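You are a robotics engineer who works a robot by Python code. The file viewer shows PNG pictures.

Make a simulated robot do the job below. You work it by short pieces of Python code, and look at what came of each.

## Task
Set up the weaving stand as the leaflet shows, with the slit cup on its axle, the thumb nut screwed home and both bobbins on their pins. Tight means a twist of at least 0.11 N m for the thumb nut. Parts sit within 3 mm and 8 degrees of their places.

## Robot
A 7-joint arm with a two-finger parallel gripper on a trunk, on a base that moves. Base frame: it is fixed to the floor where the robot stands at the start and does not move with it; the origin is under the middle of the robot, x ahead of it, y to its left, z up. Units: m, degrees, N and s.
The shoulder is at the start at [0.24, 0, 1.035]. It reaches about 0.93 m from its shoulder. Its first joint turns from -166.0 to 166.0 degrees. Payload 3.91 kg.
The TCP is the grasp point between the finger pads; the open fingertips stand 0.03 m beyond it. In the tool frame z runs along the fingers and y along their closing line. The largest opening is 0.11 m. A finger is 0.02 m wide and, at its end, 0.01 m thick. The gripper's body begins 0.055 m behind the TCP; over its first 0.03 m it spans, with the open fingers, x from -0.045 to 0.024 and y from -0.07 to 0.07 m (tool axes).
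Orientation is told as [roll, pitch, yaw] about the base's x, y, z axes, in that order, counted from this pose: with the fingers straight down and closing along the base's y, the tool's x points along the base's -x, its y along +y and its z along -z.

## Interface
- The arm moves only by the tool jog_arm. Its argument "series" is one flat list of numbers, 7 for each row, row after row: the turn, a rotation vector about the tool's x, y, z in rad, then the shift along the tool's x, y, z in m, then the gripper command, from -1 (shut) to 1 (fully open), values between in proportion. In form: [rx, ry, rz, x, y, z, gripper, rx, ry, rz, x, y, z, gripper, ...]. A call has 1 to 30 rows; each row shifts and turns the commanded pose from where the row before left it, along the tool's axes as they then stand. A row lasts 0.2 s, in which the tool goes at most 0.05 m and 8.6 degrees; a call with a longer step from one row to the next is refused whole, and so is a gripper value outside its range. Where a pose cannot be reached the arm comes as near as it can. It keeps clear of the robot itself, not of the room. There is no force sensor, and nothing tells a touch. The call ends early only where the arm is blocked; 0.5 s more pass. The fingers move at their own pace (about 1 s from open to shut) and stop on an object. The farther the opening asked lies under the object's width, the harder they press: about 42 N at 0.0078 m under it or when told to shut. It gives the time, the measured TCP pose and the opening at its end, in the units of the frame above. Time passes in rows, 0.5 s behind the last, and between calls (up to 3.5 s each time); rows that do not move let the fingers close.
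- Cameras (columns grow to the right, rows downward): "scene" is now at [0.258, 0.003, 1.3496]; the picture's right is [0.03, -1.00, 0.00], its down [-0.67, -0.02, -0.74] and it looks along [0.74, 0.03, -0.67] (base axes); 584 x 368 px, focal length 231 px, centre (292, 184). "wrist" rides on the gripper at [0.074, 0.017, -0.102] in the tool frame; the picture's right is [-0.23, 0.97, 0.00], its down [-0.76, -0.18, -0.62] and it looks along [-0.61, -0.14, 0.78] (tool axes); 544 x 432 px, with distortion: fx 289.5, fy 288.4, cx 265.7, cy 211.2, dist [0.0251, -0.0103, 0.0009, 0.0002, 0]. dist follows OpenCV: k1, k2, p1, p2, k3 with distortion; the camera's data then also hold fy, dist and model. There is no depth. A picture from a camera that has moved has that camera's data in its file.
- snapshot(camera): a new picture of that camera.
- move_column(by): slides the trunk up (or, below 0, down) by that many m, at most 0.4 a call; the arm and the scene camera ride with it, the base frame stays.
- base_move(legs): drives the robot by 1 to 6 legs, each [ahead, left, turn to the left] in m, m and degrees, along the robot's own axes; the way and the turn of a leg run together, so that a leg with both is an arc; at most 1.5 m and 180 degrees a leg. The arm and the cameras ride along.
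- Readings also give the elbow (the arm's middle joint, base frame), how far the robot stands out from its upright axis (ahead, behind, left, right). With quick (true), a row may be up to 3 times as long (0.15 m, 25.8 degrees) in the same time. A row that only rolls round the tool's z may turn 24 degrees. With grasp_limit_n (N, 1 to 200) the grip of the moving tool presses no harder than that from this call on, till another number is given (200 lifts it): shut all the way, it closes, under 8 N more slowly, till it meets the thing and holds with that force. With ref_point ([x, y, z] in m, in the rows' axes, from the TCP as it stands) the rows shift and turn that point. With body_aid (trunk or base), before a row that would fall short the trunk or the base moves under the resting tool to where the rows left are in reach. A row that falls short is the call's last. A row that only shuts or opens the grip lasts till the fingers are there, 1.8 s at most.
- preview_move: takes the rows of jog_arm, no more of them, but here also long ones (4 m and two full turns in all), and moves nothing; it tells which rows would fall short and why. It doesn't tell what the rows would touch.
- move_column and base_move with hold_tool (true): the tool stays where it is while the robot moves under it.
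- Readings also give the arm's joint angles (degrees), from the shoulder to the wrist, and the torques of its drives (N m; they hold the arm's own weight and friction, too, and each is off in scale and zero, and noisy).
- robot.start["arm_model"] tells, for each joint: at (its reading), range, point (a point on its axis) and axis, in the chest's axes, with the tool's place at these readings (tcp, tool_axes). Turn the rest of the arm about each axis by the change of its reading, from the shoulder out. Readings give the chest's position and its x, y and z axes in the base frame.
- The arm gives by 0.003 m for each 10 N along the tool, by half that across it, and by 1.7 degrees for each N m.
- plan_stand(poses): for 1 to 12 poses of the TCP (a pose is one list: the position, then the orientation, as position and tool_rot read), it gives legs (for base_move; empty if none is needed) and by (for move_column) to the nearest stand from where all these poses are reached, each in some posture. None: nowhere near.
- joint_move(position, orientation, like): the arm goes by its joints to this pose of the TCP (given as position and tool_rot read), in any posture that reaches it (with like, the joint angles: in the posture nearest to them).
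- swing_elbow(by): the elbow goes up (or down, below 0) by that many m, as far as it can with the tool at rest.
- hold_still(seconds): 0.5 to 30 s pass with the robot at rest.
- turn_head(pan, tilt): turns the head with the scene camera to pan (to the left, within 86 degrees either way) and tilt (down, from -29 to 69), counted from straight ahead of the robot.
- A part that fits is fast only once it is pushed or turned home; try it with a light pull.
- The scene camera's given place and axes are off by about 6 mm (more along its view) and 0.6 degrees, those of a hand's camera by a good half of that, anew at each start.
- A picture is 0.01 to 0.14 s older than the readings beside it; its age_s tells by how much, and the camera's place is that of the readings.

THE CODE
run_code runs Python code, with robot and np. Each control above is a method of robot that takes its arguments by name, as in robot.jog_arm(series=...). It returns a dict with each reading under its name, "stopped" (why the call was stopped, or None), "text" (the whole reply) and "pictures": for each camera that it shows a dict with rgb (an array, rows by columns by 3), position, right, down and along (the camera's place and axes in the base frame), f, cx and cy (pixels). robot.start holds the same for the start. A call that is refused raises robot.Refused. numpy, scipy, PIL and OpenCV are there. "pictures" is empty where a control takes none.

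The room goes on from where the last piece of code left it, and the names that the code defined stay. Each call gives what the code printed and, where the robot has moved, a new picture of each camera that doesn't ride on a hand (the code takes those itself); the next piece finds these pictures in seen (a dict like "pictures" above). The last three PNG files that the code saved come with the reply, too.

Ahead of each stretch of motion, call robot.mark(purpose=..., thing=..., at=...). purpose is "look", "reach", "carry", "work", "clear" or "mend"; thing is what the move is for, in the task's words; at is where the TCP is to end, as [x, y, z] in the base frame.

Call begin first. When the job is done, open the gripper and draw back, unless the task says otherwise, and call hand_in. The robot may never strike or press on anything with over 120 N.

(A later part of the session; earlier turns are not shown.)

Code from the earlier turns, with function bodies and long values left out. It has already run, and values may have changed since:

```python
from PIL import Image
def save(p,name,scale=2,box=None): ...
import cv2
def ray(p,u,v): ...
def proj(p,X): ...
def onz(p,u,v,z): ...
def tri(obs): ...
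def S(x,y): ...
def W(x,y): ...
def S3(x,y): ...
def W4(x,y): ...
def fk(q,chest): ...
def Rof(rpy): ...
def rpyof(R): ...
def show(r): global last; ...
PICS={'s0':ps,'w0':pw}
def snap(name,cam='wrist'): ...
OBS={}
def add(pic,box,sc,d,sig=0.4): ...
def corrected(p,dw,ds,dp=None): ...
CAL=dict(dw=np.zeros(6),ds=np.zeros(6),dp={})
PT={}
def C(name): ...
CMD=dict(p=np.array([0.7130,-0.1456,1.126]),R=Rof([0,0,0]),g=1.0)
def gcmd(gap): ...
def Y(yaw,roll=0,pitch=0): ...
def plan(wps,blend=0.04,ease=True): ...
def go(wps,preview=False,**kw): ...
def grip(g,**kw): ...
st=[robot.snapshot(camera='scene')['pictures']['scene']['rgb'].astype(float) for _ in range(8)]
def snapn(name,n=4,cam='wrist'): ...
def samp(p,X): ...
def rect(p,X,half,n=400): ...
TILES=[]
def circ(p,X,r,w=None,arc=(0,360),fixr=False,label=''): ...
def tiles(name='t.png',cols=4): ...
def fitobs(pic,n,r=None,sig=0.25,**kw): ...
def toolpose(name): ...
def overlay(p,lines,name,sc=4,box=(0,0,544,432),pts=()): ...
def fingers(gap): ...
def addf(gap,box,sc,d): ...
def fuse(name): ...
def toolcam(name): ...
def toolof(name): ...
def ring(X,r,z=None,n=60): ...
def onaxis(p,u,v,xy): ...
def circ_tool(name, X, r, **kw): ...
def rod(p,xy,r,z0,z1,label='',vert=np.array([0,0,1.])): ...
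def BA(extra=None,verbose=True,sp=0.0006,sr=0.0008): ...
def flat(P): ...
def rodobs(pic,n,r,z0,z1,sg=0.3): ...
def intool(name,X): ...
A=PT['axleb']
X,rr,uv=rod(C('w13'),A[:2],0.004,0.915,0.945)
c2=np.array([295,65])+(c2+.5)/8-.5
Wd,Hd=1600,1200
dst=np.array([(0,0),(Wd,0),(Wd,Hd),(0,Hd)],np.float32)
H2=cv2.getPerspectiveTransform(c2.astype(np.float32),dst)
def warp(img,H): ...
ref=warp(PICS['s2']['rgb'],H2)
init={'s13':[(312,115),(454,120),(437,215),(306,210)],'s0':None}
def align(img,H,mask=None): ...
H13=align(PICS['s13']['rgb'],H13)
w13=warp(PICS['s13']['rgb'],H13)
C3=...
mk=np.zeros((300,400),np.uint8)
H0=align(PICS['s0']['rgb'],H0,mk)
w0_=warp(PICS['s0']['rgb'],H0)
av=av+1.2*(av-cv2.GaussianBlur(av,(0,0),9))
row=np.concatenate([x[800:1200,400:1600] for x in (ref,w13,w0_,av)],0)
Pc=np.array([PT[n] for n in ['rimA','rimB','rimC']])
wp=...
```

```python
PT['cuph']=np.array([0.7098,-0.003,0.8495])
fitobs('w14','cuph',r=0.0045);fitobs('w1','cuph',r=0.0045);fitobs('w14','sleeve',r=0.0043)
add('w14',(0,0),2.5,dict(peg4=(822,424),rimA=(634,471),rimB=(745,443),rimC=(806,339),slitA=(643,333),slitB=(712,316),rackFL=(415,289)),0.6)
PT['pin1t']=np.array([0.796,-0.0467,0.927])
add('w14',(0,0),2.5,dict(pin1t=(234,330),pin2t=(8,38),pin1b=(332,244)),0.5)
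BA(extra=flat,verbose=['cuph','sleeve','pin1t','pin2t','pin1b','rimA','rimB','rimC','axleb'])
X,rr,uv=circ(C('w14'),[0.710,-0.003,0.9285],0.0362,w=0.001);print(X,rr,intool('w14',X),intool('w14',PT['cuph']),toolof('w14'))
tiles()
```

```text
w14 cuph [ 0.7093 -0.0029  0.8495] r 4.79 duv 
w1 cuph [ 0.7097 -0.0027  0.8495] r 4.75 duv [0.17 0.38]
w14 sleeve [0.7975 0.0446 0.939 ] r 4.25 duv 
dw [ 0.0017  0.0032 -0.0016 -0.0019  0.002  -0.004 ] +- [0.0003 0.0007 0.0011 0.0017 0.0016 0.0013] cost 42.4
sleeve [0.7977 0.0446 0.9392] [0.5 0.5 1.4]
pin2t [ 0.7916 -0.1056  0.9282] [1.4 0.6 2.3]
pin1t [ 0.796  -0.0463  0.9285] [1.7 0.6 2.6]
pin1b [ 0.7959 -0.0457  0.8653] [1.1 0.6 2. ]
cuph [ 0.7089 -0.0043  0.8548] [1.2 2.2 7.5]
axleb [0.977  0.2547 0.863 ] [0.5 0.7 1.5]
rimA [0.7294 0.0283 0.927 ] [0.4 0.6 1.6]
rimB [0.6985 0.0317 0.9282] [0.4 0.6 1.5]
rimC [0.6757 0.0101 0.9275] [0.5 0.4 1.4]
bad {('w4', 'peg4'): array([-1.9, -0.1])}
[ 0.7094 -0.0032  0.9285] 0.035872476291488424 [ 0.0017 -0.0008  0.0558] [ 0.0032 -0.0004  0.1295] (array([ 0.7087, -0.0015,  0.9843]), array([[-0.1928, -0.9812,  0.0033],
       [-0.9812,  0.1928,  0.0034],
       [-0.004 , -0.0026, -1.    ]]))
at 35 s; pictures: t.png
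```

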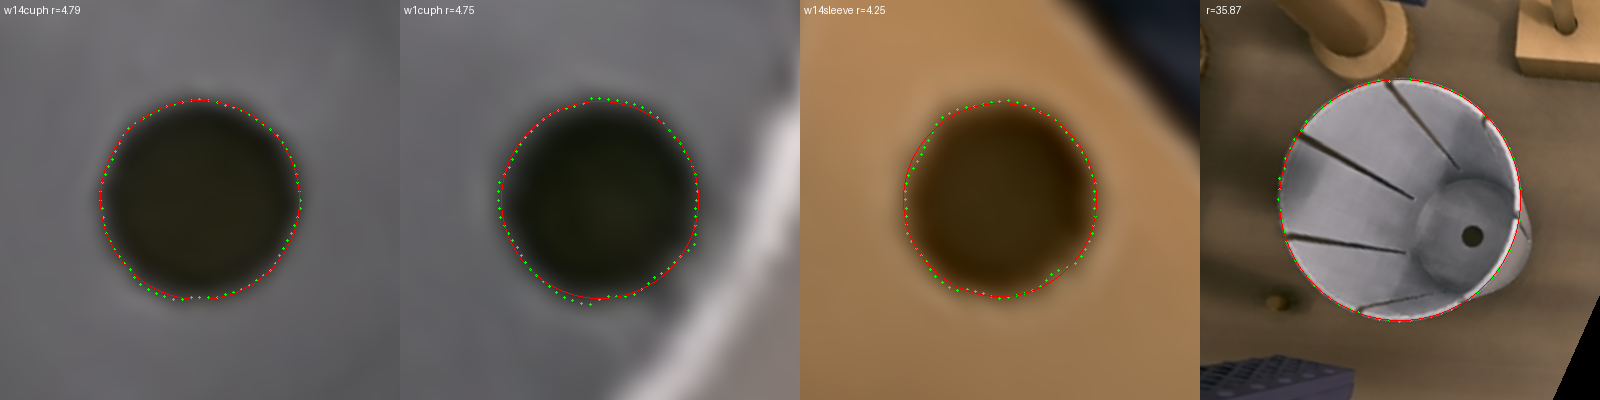

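```python
del OBS[('w4','peg4')]
p=CMD['p']+[0.0006,-0.0013,0];p[2]=0.9455
r=go([dict(p=p,v=0.025)])
r=grip(-1,grasp_limit_n=10)
snapn('w15');fuse('w15');print(toolof('w15'));overlay(C('w15'),[],'a.png',5,(150,20,380,260))
print(circ_tool('w15',[0,0,0.0955],0.00475,arc=(100,260)));print(circ_tool('w15',[0,0,0.017],0.036,w=0.0015));tiles()
```

```text
t 35.9 stopped None pos [0.7113, -0.0027, 0.9451] rot [0.0, -0.2, 78.9] gap 0.0922 
  q [-85.5, 99.4, 95.5, 137.7, 87.8, 79.5, 49.6] elbow [0.4625, 0.252, 1.2153] chest [0.2995, -0.0994, 1.1601] 
  tau [-0.73, 11.56, -7.29, -0.8, 0.24, -0.09, 0.06]
  rows 3 cmd [ 0.7101 -0.0023  0.9455] err mm [ 1.2 -0.4 -0.4] rot err [ 0.2  -0.04 -0.1 ]
t 38.0 stopped None pos [0.7114, -0.0029, 0.9449] rot [-0.1, -0.2, 78.9] gap 0.0696 
  q [-85.5, 99.4, 95.5, 137.7, 87.8, 79.5, 49.5] elbow [0.4623, 0.2531, 1.2148] chest [0.2996, -0.0994, 1.1601] 
  tau [-1.02, 11.43, -7.28, -0.83, 0.13, 0.0, 0.07]
  err mm [ 1.3 -0.6 -0.6]
(array([ 0.7106, -0.0027,  0.9446]), array([[-0.1934, -0.9811,  0.002 ],
       [-0.9811,  0.1934,  0.0032],
       [-0.0035, -0.0013, -1.    ]]))
(array([-0.0003,  0.0001,  0.0955]), np.float64(0.004925696190342898), array([263.3797, 116.6574]))
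(array([-0.0007, -0.0003,  0.017 ]), np.float64(0.036207361287947416), array([261.7424, 176.4578]))
at 38 s; pictures: scene, a.png, t.png
```

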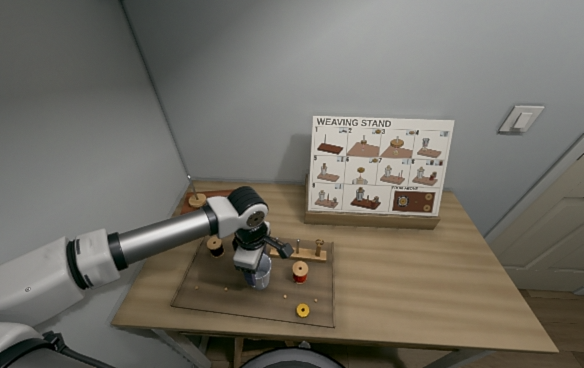

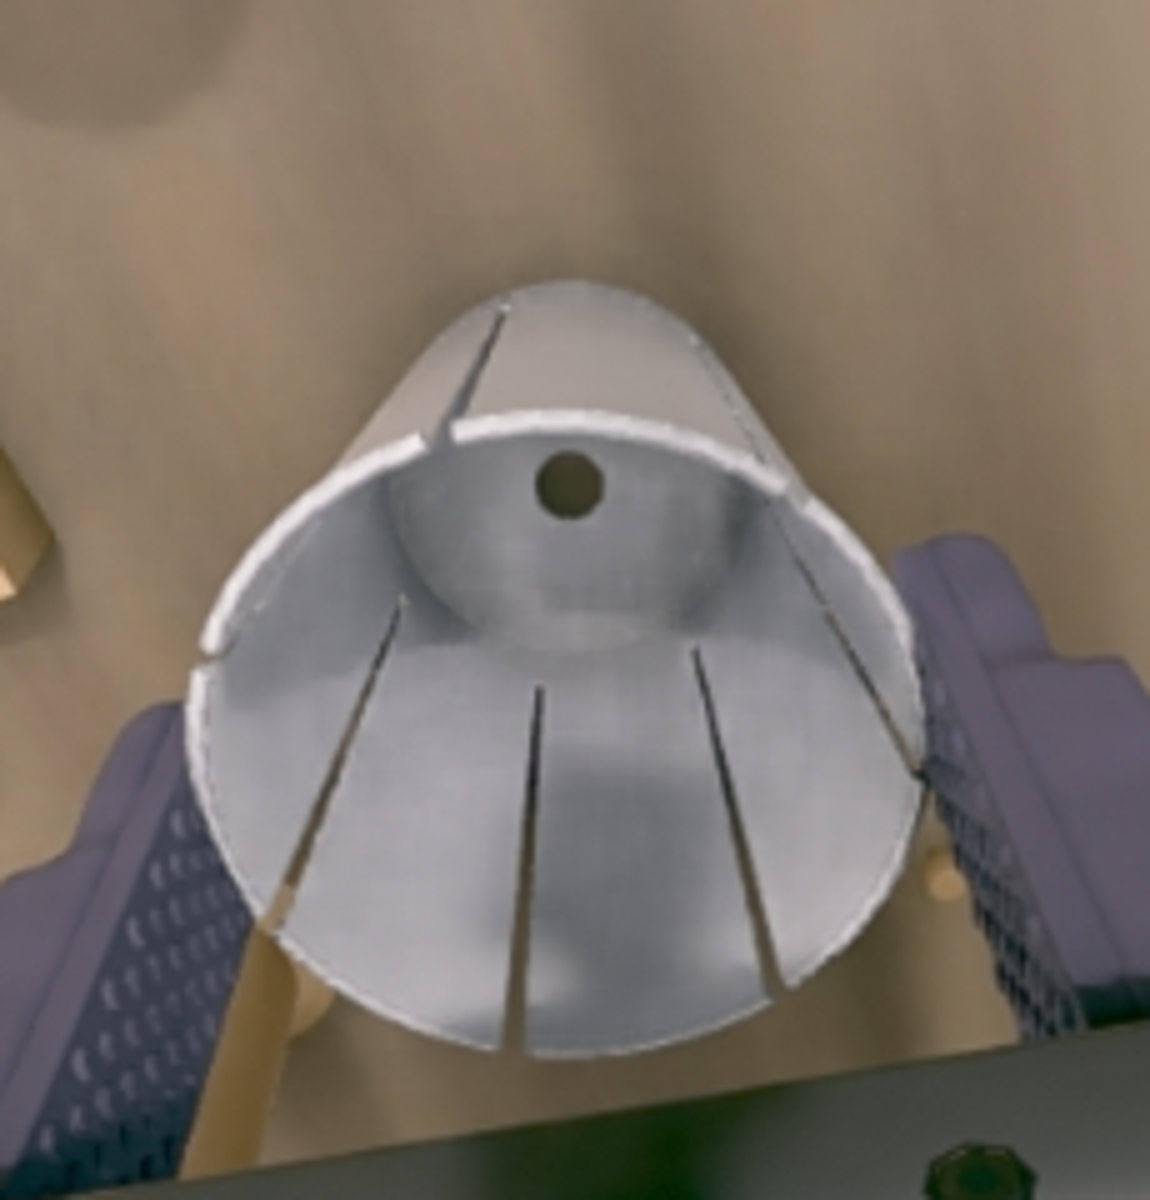

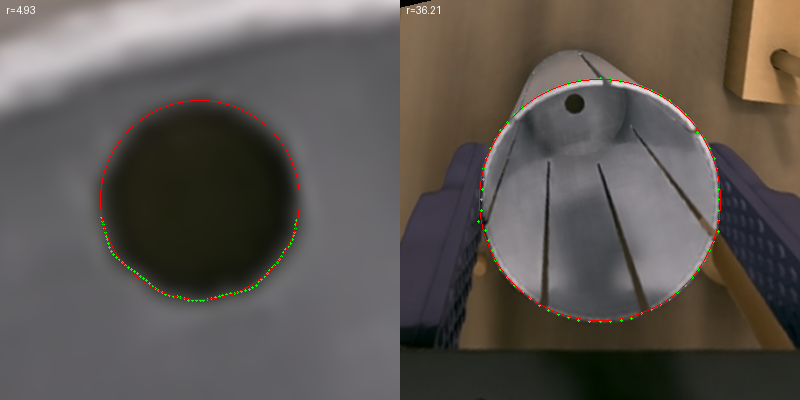

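```python
robot.mark(purpose='carry',thing='slit cup',at=[0.976,0.255,0.981])
wp=[dict(p=[p[0],p[1],1.085],b=0.04,v=0.04),dict(p=[0.92,0.20,1.12],R=Y(105),b=0.05,v=0.04),dict(p=[0.9759,0.2552,1.107],v=0.025)]
go(wp,preview=True)
r=go(wp)
snapn('w16');fuse('w16');t,R=toolof('w16');print(t,R);overlay(C('w16'),[],'a.png',5,(150,0,380,260))
H,_,_=circ_tool('w16',[0,0,0.0955],0.00475);print(H,'hole world',t+R@H);print(circ_tool('w16',[0,0,0.017],0.036,w=0.0015))
X,rr,uv=circ(C('w16'),[A[0],A[1],0.8835],0.029,arc=(190,350),w=0.002,fixr=True);print(X,rr,intool('w16',X));tiles()
```

```text
16 rows every row is in reach
t 41.6 stopped None pos [0.9764, 0.2538, 1.1052] rot [0.3, 0.0, 105.0] gap 0.0696 
  q [-54.2, 104.3, 91.8, 44.2, 78.6, 99.1, 84.2] elbow [0.6321, 0.1604, 1.2499] chest [0.3002, -0.1005, 1.1606] 
  tau [-1.56, 22.81, -6.1, -1.72, 0.24, -0.04, 0.06]
  rows 16 cmd [0.9759 0.2552 1.107 ] err mm [ 0.5 -1.4 -1.8] rot err [-0.08  0.29 -0.  ]
[0.9758 0.2542 1.1052] [[ 0.2621 -0.965  -0.0019]
 [-0.965  -0.2621 -0.0022]
 [ 0.0016  0.0024 -1.    ]]
[-0.0004  0.0001  0.0955] hole world [0.9753 0.2543 1.0097]
(array([-0.0006, -0.0001,  0.017 ]), np.float64(0.036146881573070166), array([262.0228, 176.3496]))
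[0.9764 0.2541 0.8835] 0.029 [-0.0001 -0.0011  0.2217]
at 42 s; pictures: scene, a.png, t.png
```

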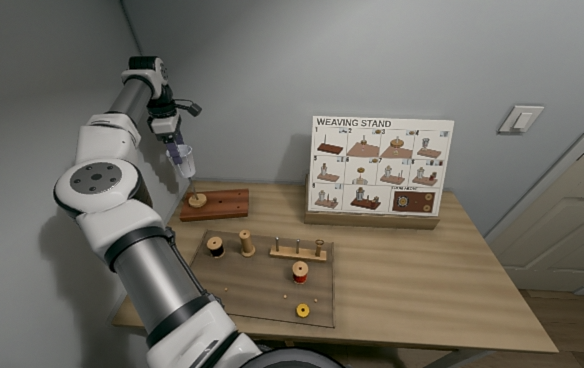

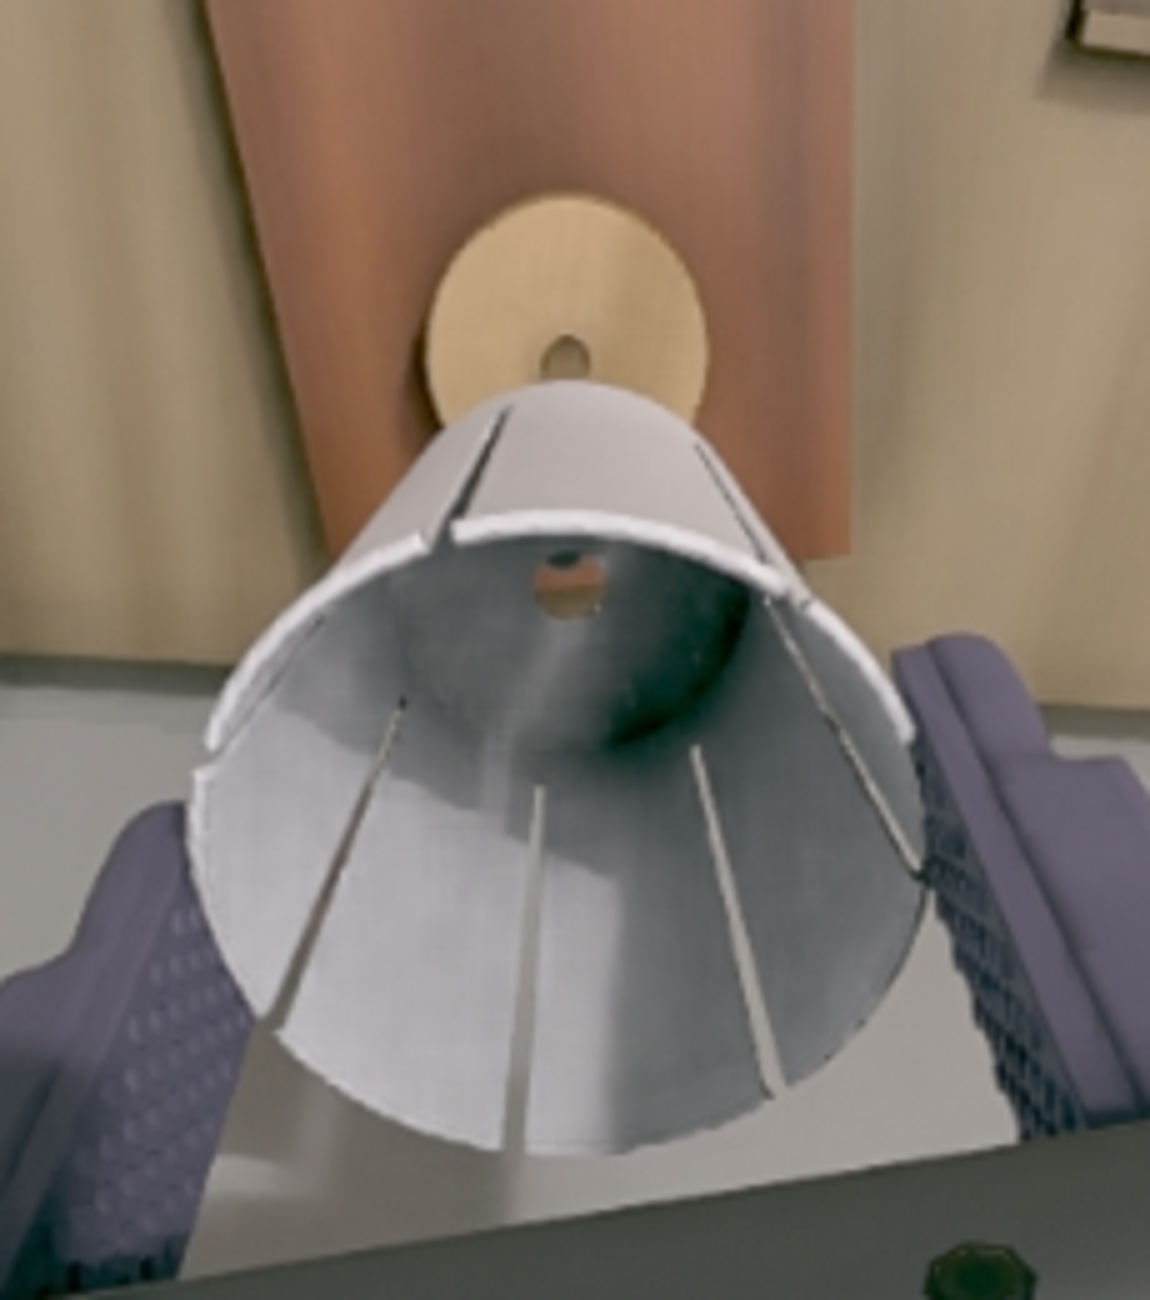

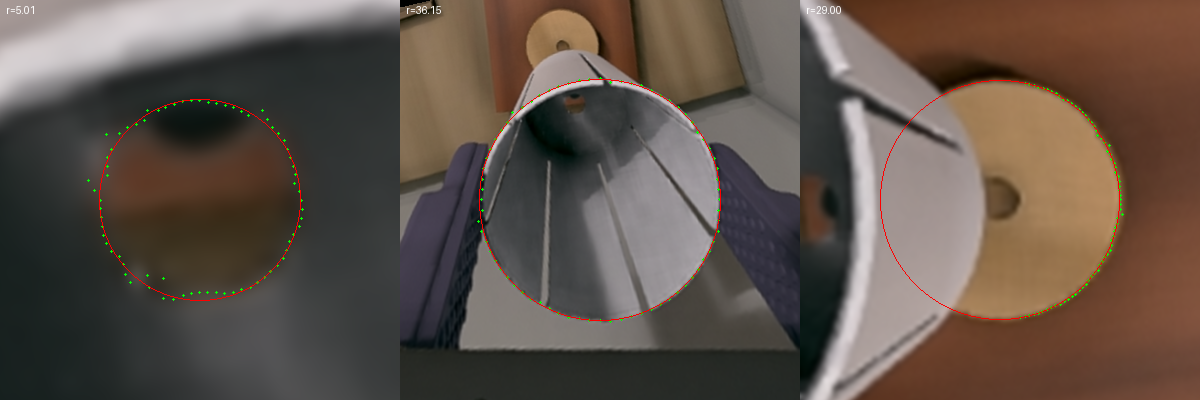

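```python
r=go([dict(p=[0.9768,0.2551,1.098],v=0.010,b=0),dict(p=[0.9768,0.2551,1.080],v=0.006)])
snapn('w17');fuse('w17');overlay(C('w17'),[],'a.png',5,(150,0,380,260))
```

```text
t 43.0 stopped None pos [0.9774, 0.2548, 1.0793] rot [0.2, -0.1, 105.0] gap 0.0696 
  q [-55.1, 102.4, 92.5, 46.5, 79.4, 96.8, 83.1] elbow [0.6264, 0.1692, 1.2362] chest [0.3001, -0.1005, 1.1606] 
  tau [-0.91, 21.91, -6.25, -1.52, 0.14, 0.0, 0.05]
  rows 6 cmd [0.9768 0.2551 1.08  ] err mm [ 0.6 -0.3 -0.7] rot err [0.04 0.22 0.  ]
at 43 s; pictures: scene, a.png
```

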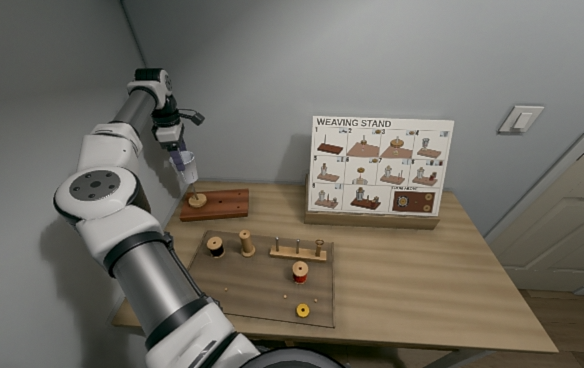

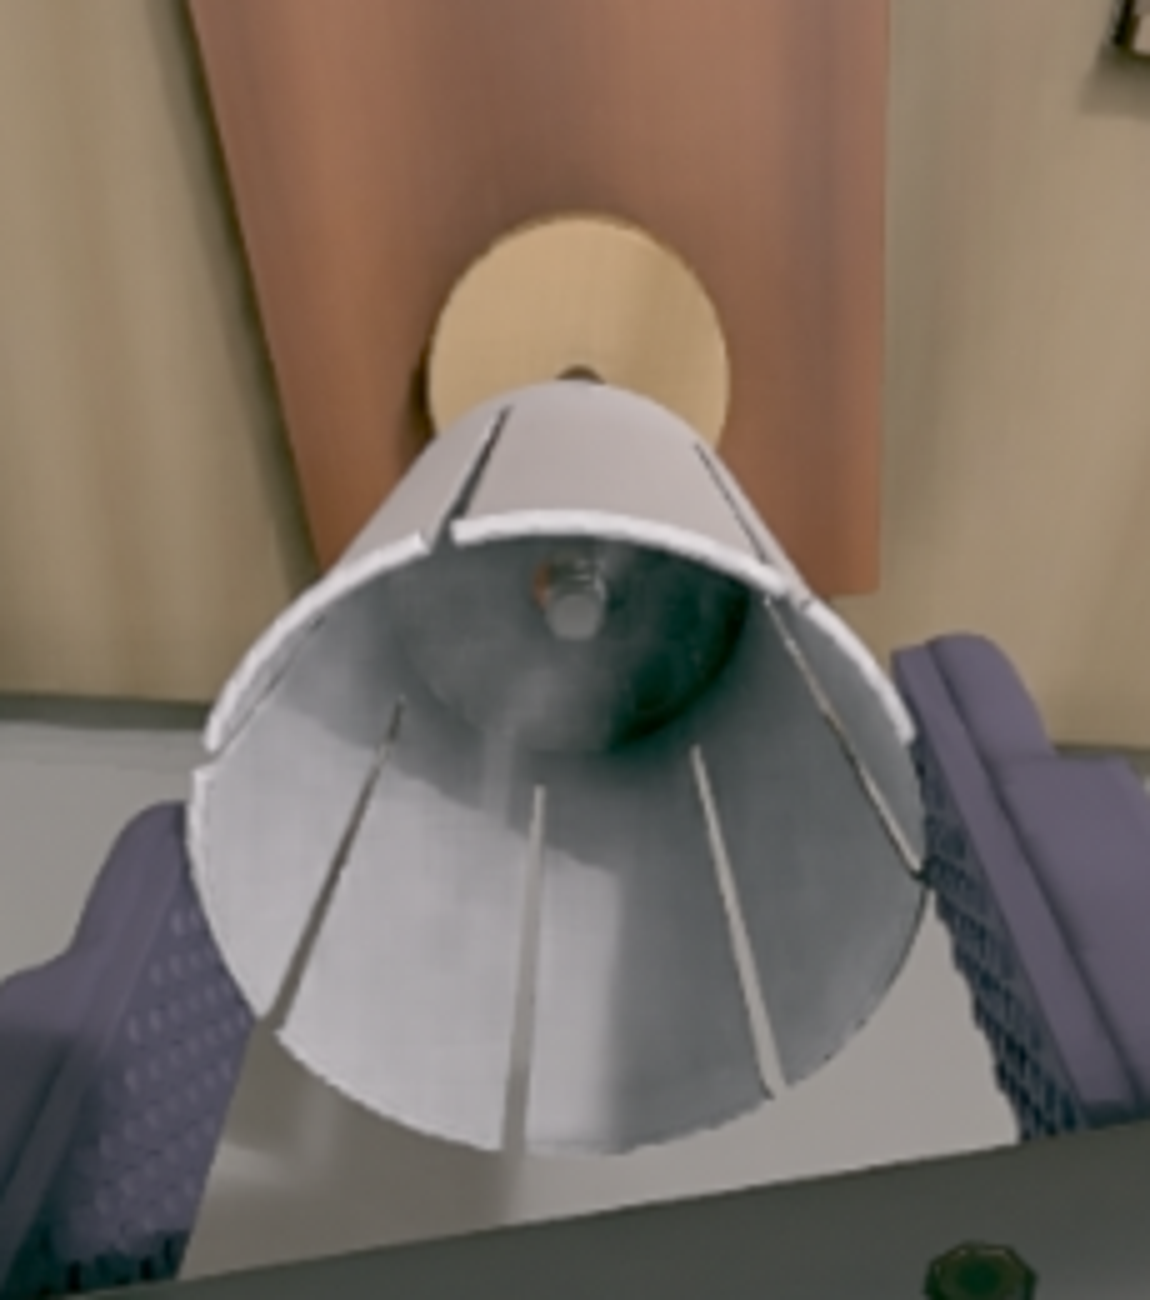

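```python
r=go([dict(p=[0.9760,0.2552,0.992],v=0.03,b=0),dict(p=[0.9760,0.2552,0.9822],v=0.007)])
snapn('w18');fuse('w18');print(circ_tool('w18',[0,0,0.017],0.036,w=0.0015))
robot.mark(purpose='clear',thing='slit cup',at=[0.976,0.25,1.045])
r=grip(gcmd(0.088))
snapn('w19');fuse('w19');overlay(C('w19'),[],'a.png',5,(150,0,380,260));print(circ_tool('w19',[0,0,0.017],0.036,w=0.0015),toolof('w19'))
tiles()
```

```text
t 44.5 stopped None pos [0.9753, 0.2541, 0.9826] rot [-0.1, 0.0, 105.2] gap 0.0696 
  q [-57.5, 95.3, 95.5, 52.3, 82.6, 88.9, 80.4] elbow [0.6217, 0.1841, 1.192] chest [0.2998, -0.1005, 1.1611] 
  tau [-1.6, 18.69, -5.41, -0.98, 0.19, -0.12, 0.04]
  rows 6 cmd [0.976  0.2552 0.9822] err mm [-0.7 -1.1  0.4] rot err [ 0.03 -0.1   0.2 ]
(array([-0.0005, -0.0002,  0.017 ]), np.float64(0.0361138521099968), array([261.7406, 176.2761]))
t 45.3 stopped None pos [0.9763, 0.2547, 0.9805] rot [-0.1, 0.0, 105.2] gap 0.0875 
  q [-57.7, 95.2, 95.6, 52.5, 82.6, 88.7, 80.3] elbow [0.6218, 0.1864, 1.1881] chest [0.3001, -0.1003, 1.1609] 
  tau [-0.57, 22.58, -7.13, -1.59, 0.11, 0.1, 0.12]
  err mm [ 0.3 -0.5 -1.7]
(array([-0.0022, -0.0005,  0.017 ]), np.float64(0.037132844403627935), array([262.031 , 179.2063])) (array([0.9758, 0.2549, 0.9803]), array([[ 0.2634, -0.9647,  0.002 ],
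       [-0.9647, -0.2633,  0.0018],
       [-0.0013, -0.0024, -1.    ]]))
at 45 s; pictures: scene, a.png, t.png
```

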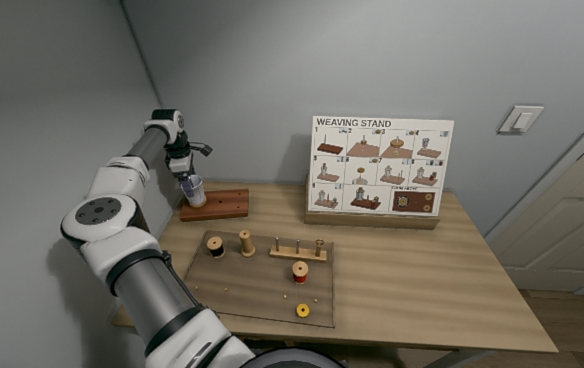

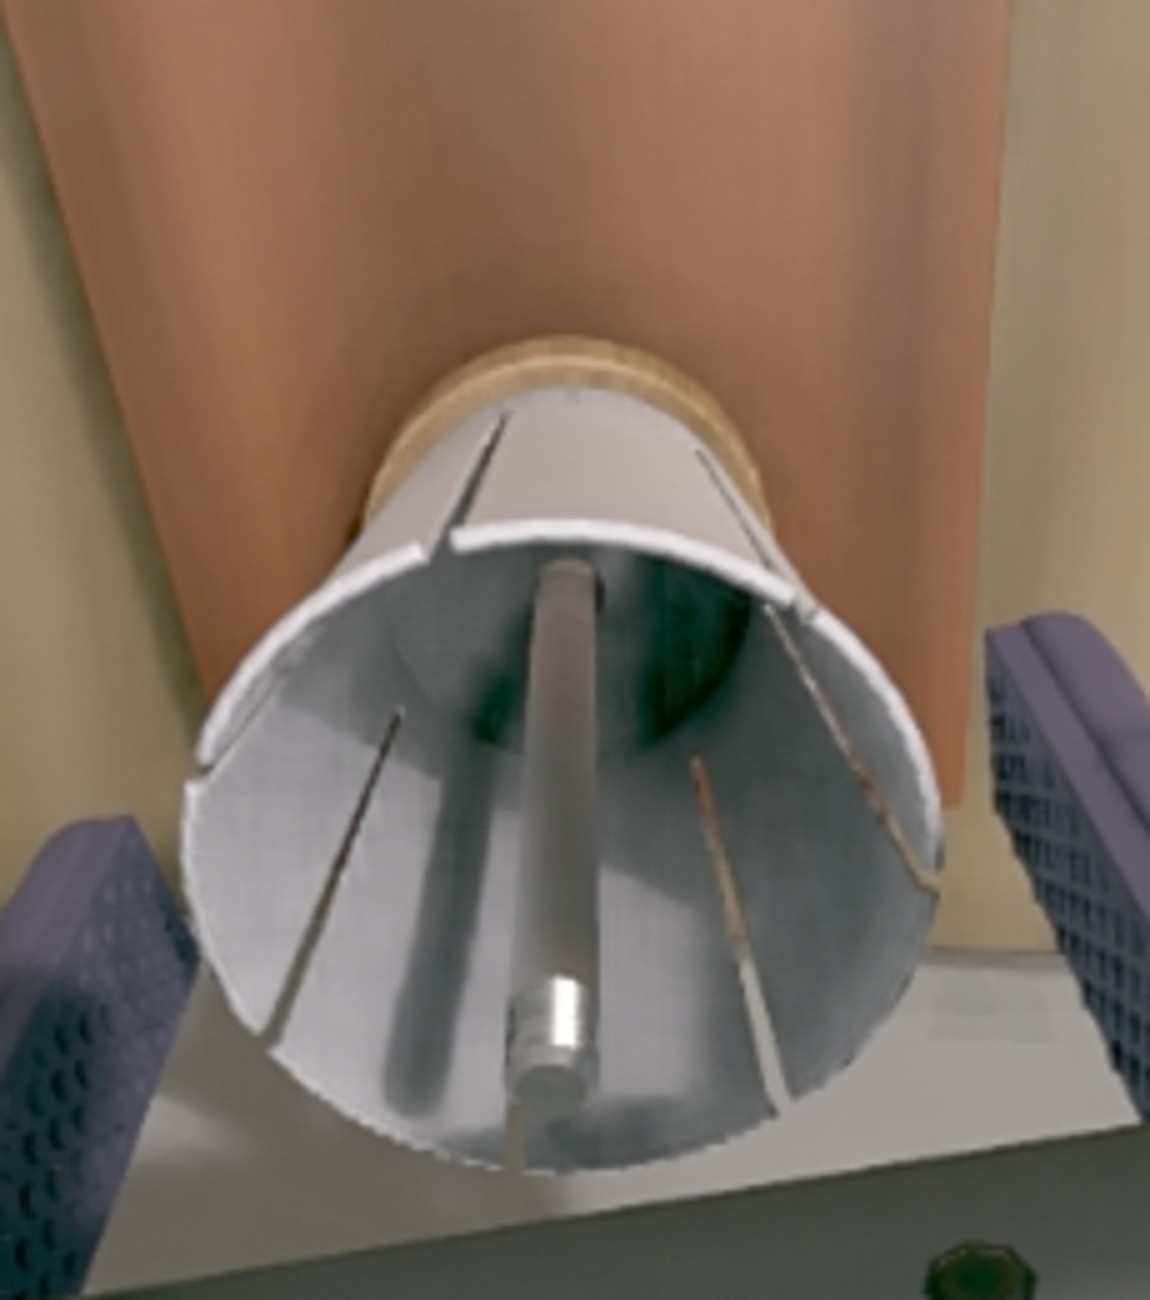

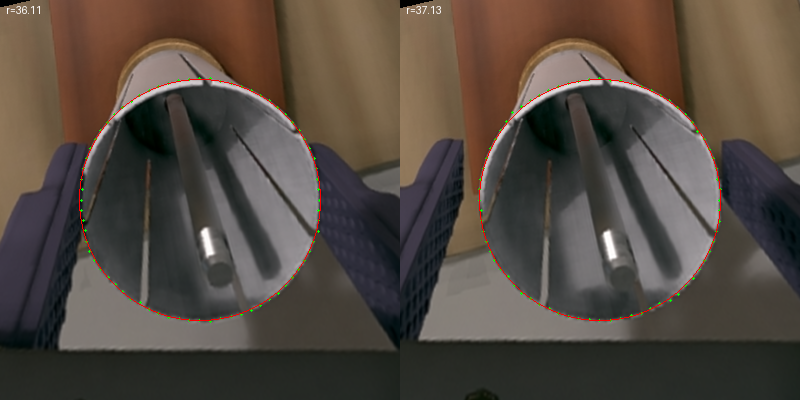

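```python
print('tip',onaxis(C('w19'),150+549.5/5-.5,1088.5/5-.5,[0.9763,0.2548]),'thread start',onaxis(C('w19'),150+556/5-.5,1012/5-.5,[0.9763,0.2548]))
robot.mark(purpose='reach',thing='wooden sleeve',at=[0.7977,0.0446,0.953])
wp=[dict(p=[0.976,0.2552,1.05],b=0.025),dict(p=[0.83,0.08,1.035],R=Y(105),g=gcmd(0.048),b=0.04),dict(p=[0.7972,0.0455,0.99],v=0.03)]
r=go(wp)
snapn('w20');fuse('w20');overlay(C('w20'),[],'a.png',2.5)
fitobs('w20','sleeve',r=0.0043);print(circ(C('w20'),PT['sleeve'],0.0148)[:2]);print(circ(C('w20'),np.r_[PT['sleeve'][:2],0.853],0.021,arc=(180,360))[:2]);tiles();print(toolof('w20'))
```

```text
tip [0.9765 0.2548 0.9956] thread start [0.9762 0.2548 0.9853]
t 47.8 stopped None pos [0.7968, 0.0453, 0.9897] rot [0.0, -0.1, 105.2] gap 0.0608 
  q [-80.0, 101.6, 91.3, 119.4, 80.5, 83.2, 36.2] elbow [0.4941, 0.2409, 1.2322] chest [0.3003, -0.1003, 1.1609] 
  tau [-0.89, 13.82, -8.59, -1.92, 0.05, 0.11, 0.08]
  rows 10 cmd [0.7972 0.0455 0.99  ] err mm [-0.4 -0.2 -0.3] rot err [0.1  0.03 0.2 ]
w20 sleeve [0.7974 0.0451 0.9392] r 4.31 duv 
(array([0.7974, 0.0444, 0.9392]), np.float64(0.014872895596871043))
(array([0.7974, 0.0462, 0.853 ]), np.float64(0.0214291206566794))
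(array([0.7968, 0.0453, 0.9893]), array([[ 0.2597, -0.9657,  0.0021],
       [-0.9657, -0.2598, -0.0011],
       [ 0.0016, -0.0017, -1.    ]]))
at 48 s; pictures: scene, a.png, t.png
```

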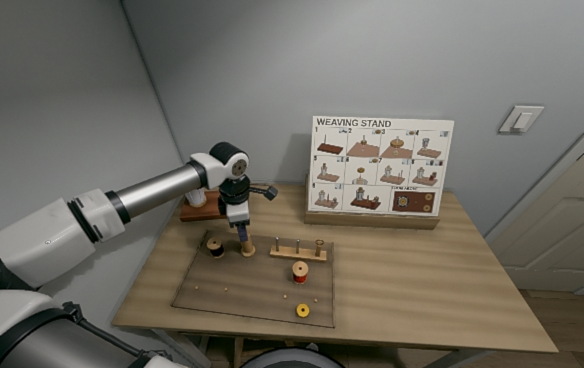

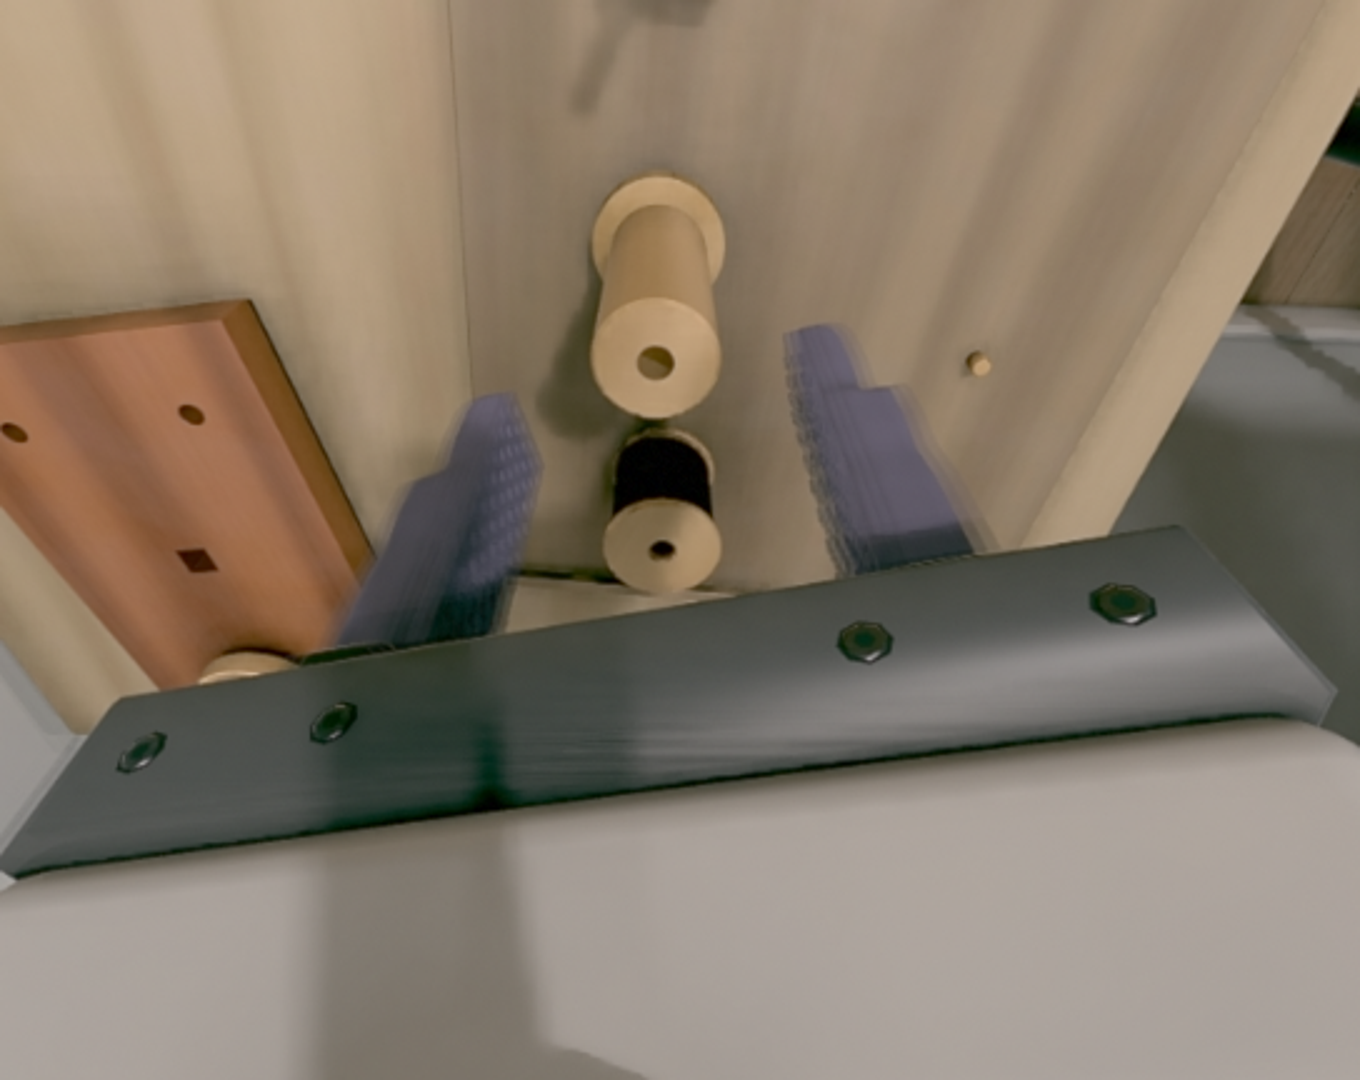

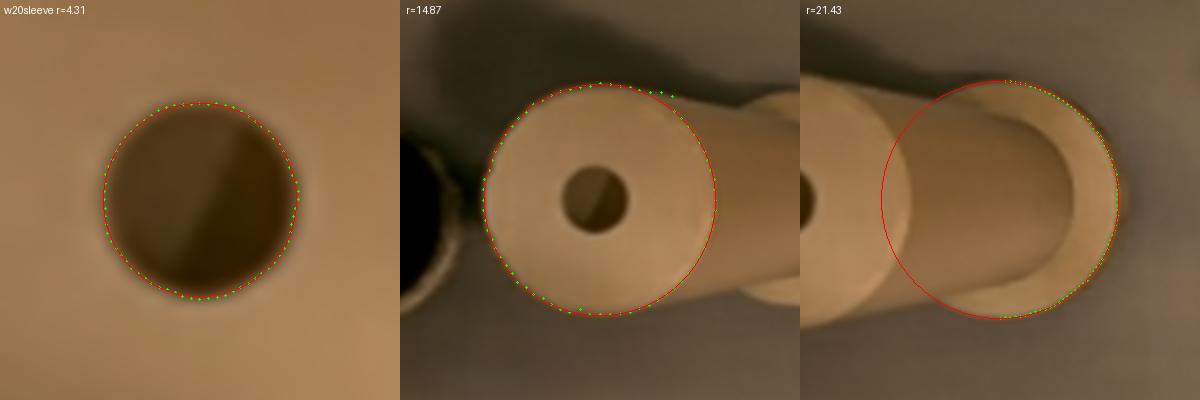

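```python
p=CMD['p']+[0.0005,-0.0003,0];p[2]=0.9537
r=go([dict(p=p,v=0.025)])
r=grip(-1,grasp_limit_n=15)
snapn('w21');fuse('w21');print(toolof('w21'))
print(circ_tool('w21',[0,0,0.014],0.0043)[:2],circ_tool('w21',[0,0,0.100],0.0212,arc=(-80,80),fixr=True,w=0.002)[:2])
if 0.026<r['finger_gap']<0.032:
    robot.mark(purpose='carry',thing='wooden sleeve',at=[0.976,0.255,0.994])
    wp=[dict(p=[p[0],p[1],1.04],b=0.05,v=0.04),dict(p=[0.90,0.17,1.125],b=0.05,v=0.04),dict(p=[0.9764,0.2551,1.118],v=0.025)]
    go(wp,preview=True)
    r=go(wp)
    snapn('w22');fuse('w22');t,R=toolof('w22');print(t,R);overlay(C('w22'),[],'a.png',6,(170,0,360,220))
    H,_,_=circ_tool('w22',[0,0,0.014],0.0043);F_,_,_=circ_tool('w22',[0,0,0.100],0.0212,arc=(-80,80),fixr=True,w=0.002);print(H,F_,'bottom world',t+R@np.r_[H[:2],0.107])
    X,rr,uv=circ(C('w22'),[A[0],A[1],0.9665],0.0362,w=0.002);print(X,rr,intool('w22',X))
tiles()
```

```text
t 49.3 stopped None pos [0.7973, 0.0431, 0.9527] rot [0.1, -0.1, 105.1] gap 0.0487 
  q [-79.2, 99.2, 95.8, 119.6, 84.8, 80.5, 35.4] elbow [0.5001, 0.2447, 1.215] chest [0.3002, -0.1003, 1.1609] 
  tau [-1.51, 13.49, -8.54, -1.0, 0.21, -0.05, 0.05]
  rows 3 cmd [0.7977 0.0452 0.9537] err mm [-0.4 -2.1 -1. ] rot err [0.07 0.12 0.1 ]
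t 51.4 stopped None pos [0.7973, 0.0431, 0.9527] rot [0.1, -0.1, 105.1] gap 0.0289 
  q [-79.2, 99.2, 95.8, 119.6, 84.9, 80.5, 35.4] elbow [0.5001, 0.2447, 1.215] chest [0.3003, -0.1003, 1.1609] 
  tau [-1.01, 13.59, -8.46, -1.22, 0.14, -0.03, 0.08]
  err mm [-0.4 -2.1 -1. ]
(array([0.7977, 0.0432, 0.9524]), array([[ 0.2595, -0.9657, -0.    ],
       [-0.9657, -0.2595,  0.0012],
       [-0.0012, -0.0003, -1.    ]]))
(array([-0.0014, -0.0006,  0.014 ]), np.float64(0.004397285796773072)) (array([-0.002 , -0.0005,  0.1   ]), 0.0212)
13 rows every row is in reach
t 54.4 stopped None pos [0.9771, 0.2525, 1.1177] rot [0.1, 0.0, 104.9] gap 0.0289 
  q [-53.5, 105.0, 91.3, 42.8, 78.8, 100.1, 84.8] elbow [0.6351, 0.1599, 1.2501] chest [0.3003, -0.1003, 1.1609] 
  tau [-1.53, 22.52, -5.91, -1.51, 0.21, -0.07, 0.05]
  rows 13 cmd [0.9764 0.2551 1.118 ] err mm [ 0.7 -2.6 -0.3] rot err [-0.03  0.1  -0.1 ]
[0.9769 0.2525 1.1174] [[ 0.2583 -0.9661 -0.001 ]
 [-0.9661 -0.2583 -0.001 ]
 [ 0.0007  0.0012 -1.    ]]
[-0.0015 -0.0006  0.014 ] [0.0006 0.0001 0.1   ] bottom world [0.977  0.254  1.0104]
[0.9762 0.2542 0.9665] 0.0362534662686971 [-0.002   0.      0.1509]
at 54 s; pictures: scene, a.png, t.png
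```

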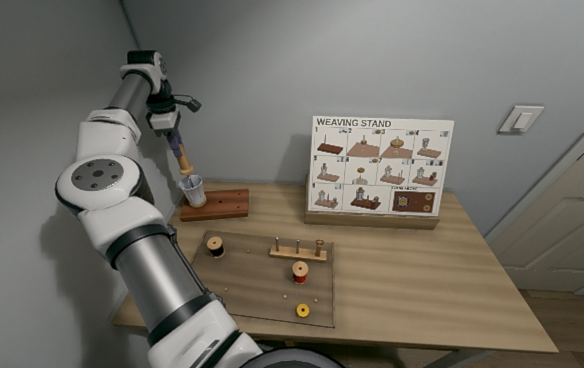

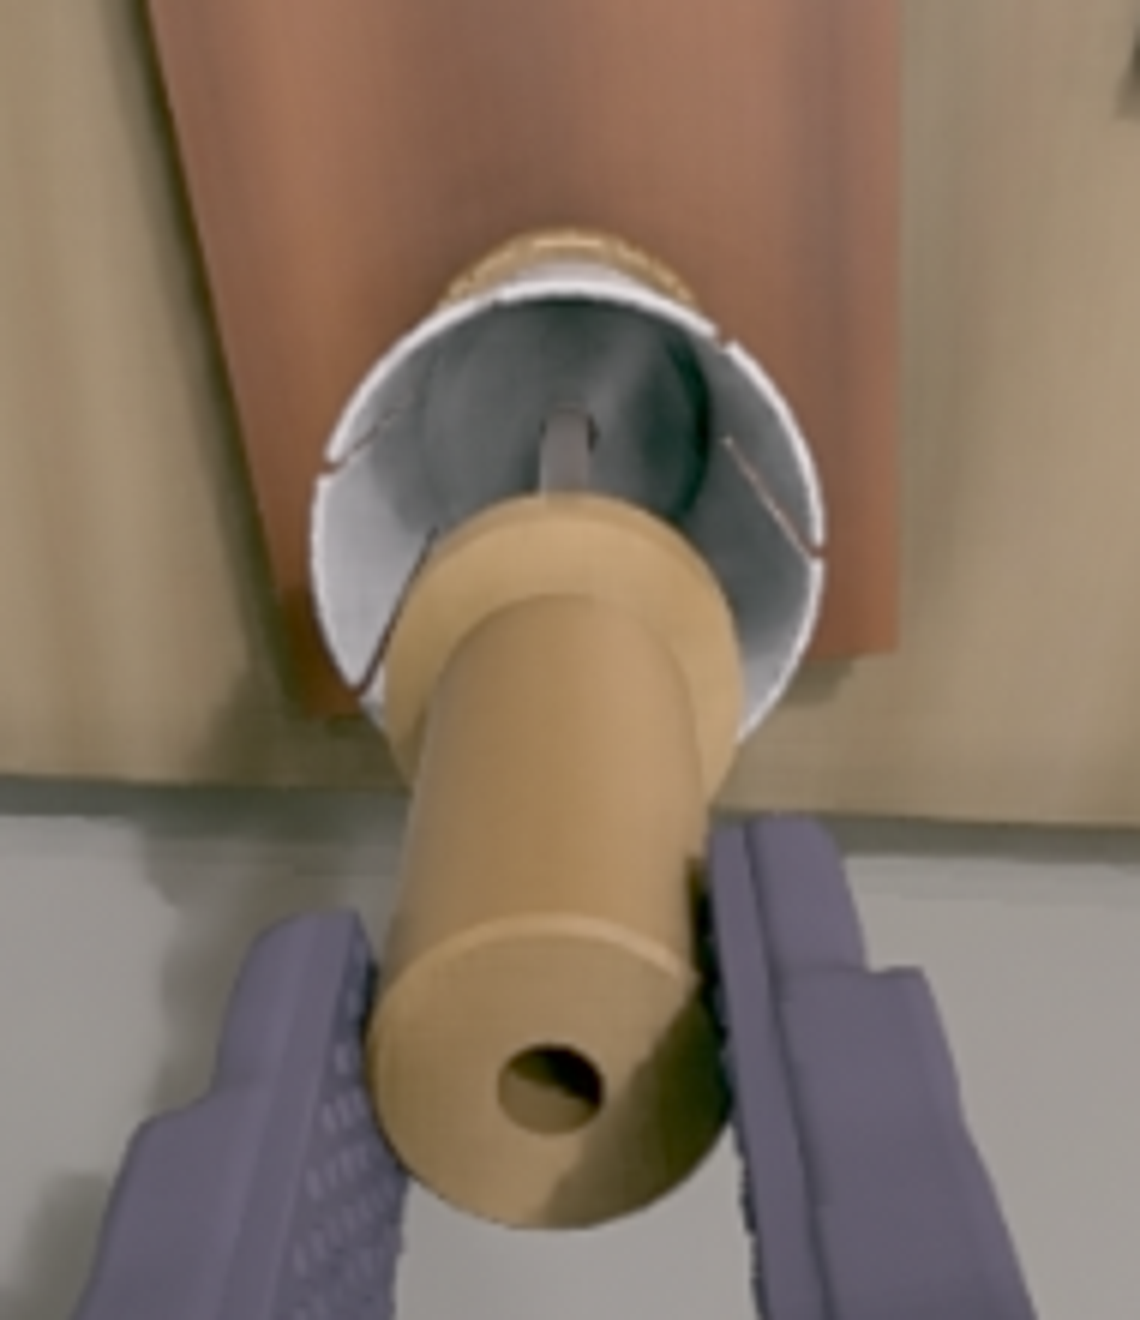

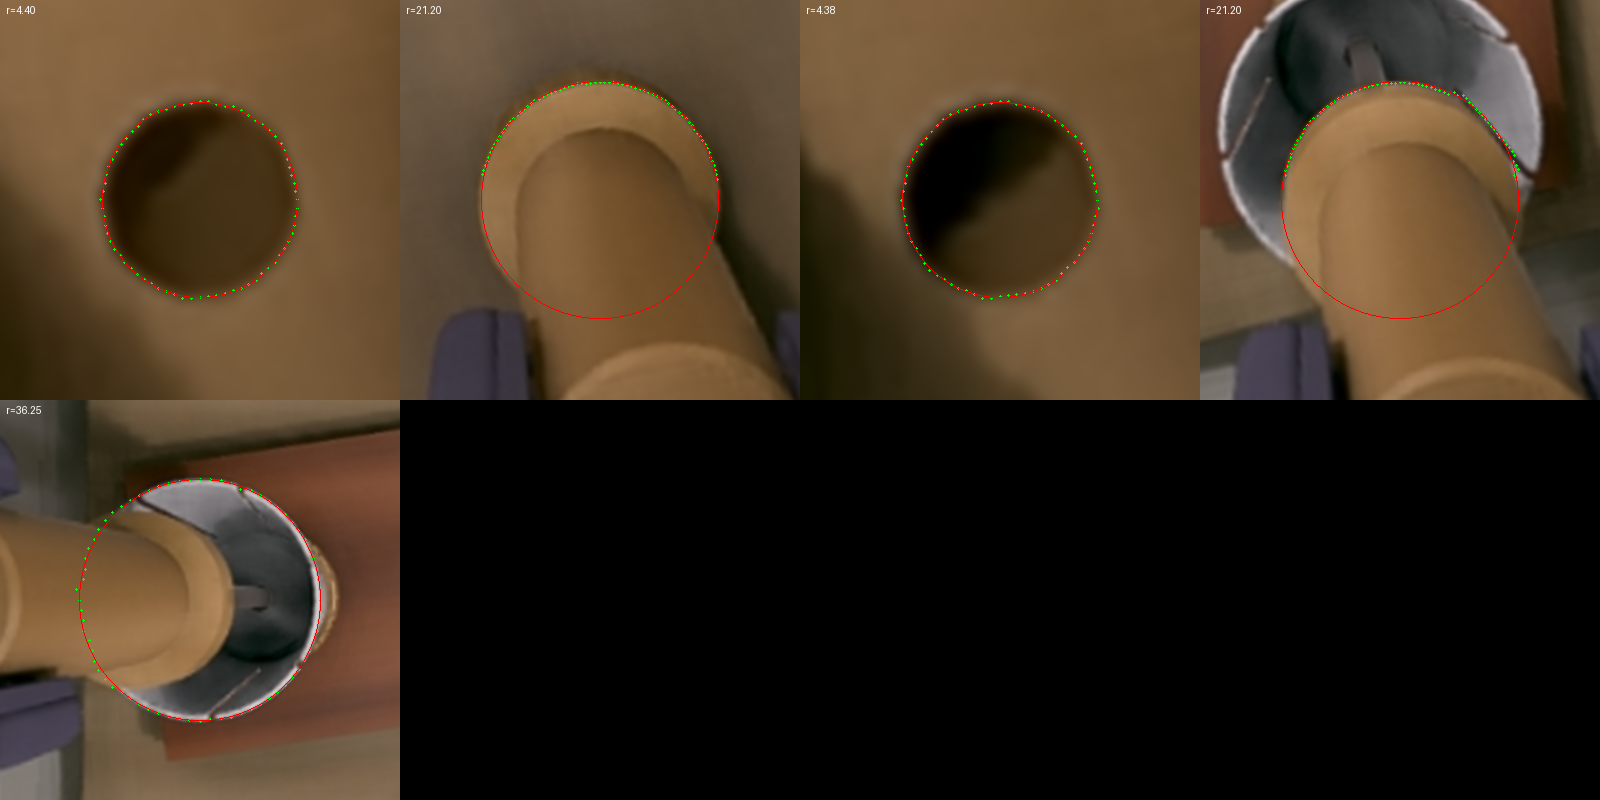

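```python
add('w22',(170,0),6,dict(bBL=(303,716),bFL=(897,652)),0.4)
add('w16',(150,0),5,dict(bFL=(850,553),trayBL2=(1080,46)),0.4)
add('w13',(150,20),5,dict(),0.4)
rodobs('w22','axleb',0.004,0.893,0.912)
for n,rr in [('h1',0.0035),('h2',0.0035),('black',0.0045)]: fitobs('w20',n,r=rr,sig=0.3)
add('w20',(0,0),2.5,dict(sq=(197,560),peg4=(980,364),bFR=(224,321)),0.5)
BA(extra=flat,verbose=['axleb','h1','h2','sq','bBL','bFL','bFR']);A=PT['axleb']
t,R=toolof('w22');print(t,CAL['dp']['w22'],'bottom',t+R@[-0.001,-0.0004,0.106],'axle in tool',intool('w22',[A[0],A[1],0.995]))
overlay(C('w22'),[ring(A,0.004,0.887),ring(A,0.0362,0.9665),ring(A,0.029,0.885),ring(A,0.029,0.874)],'a.png',10,(210,30,320,130))
tiles()
```

```text
w22 [0.977  0.2547 0.9025] 4.05
w20 h1 [1.0311 0.1191 0.8628] r 4.26 duv 
w20 h2 [0.964  0.1088 0.8628] r 4.24 duv 
w20 black [0.7928 0.1373 0.8974] r 4.54 duv 
dw [ 0.0018  0.0031 -0.0018 -0.0027  0.0016 -0.0043] +- [0.0003 0.0007 0.0011 0.0016 0.0015 0.0012] cost 46.0
axleb [0.977  0.2547 0.8633] [0.4 0.6 1.5]
sq [0.9878 0.18   0.863 ] [0.5 0.7 1.5]
h1 [1.0314 0.1187 0.8631] [0.9 0.8 1.5]
h2 [0.9642 0.1085 0.8631] [0.7 0.7 1.5]
bBL [1.0295 0.3174 0.8631] [0.6 0.8 1.5]
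bFL [0.9076 0.2989 0.8631] [0.5 0.7 1.5]
bFR [0.9403 0.0721 0.8631] [0.7 0.8 1.5]
bad {}
[0.9768 0.2525 1.1173] [-0.0001  0.     -0.0001 -0.      0.      0.0001] bottom [0.9768 0.2535 1.0113] axle in tool [-0.0021 -0.0009  0.1223]
at 54 s; pictures: a.png, t.png
```

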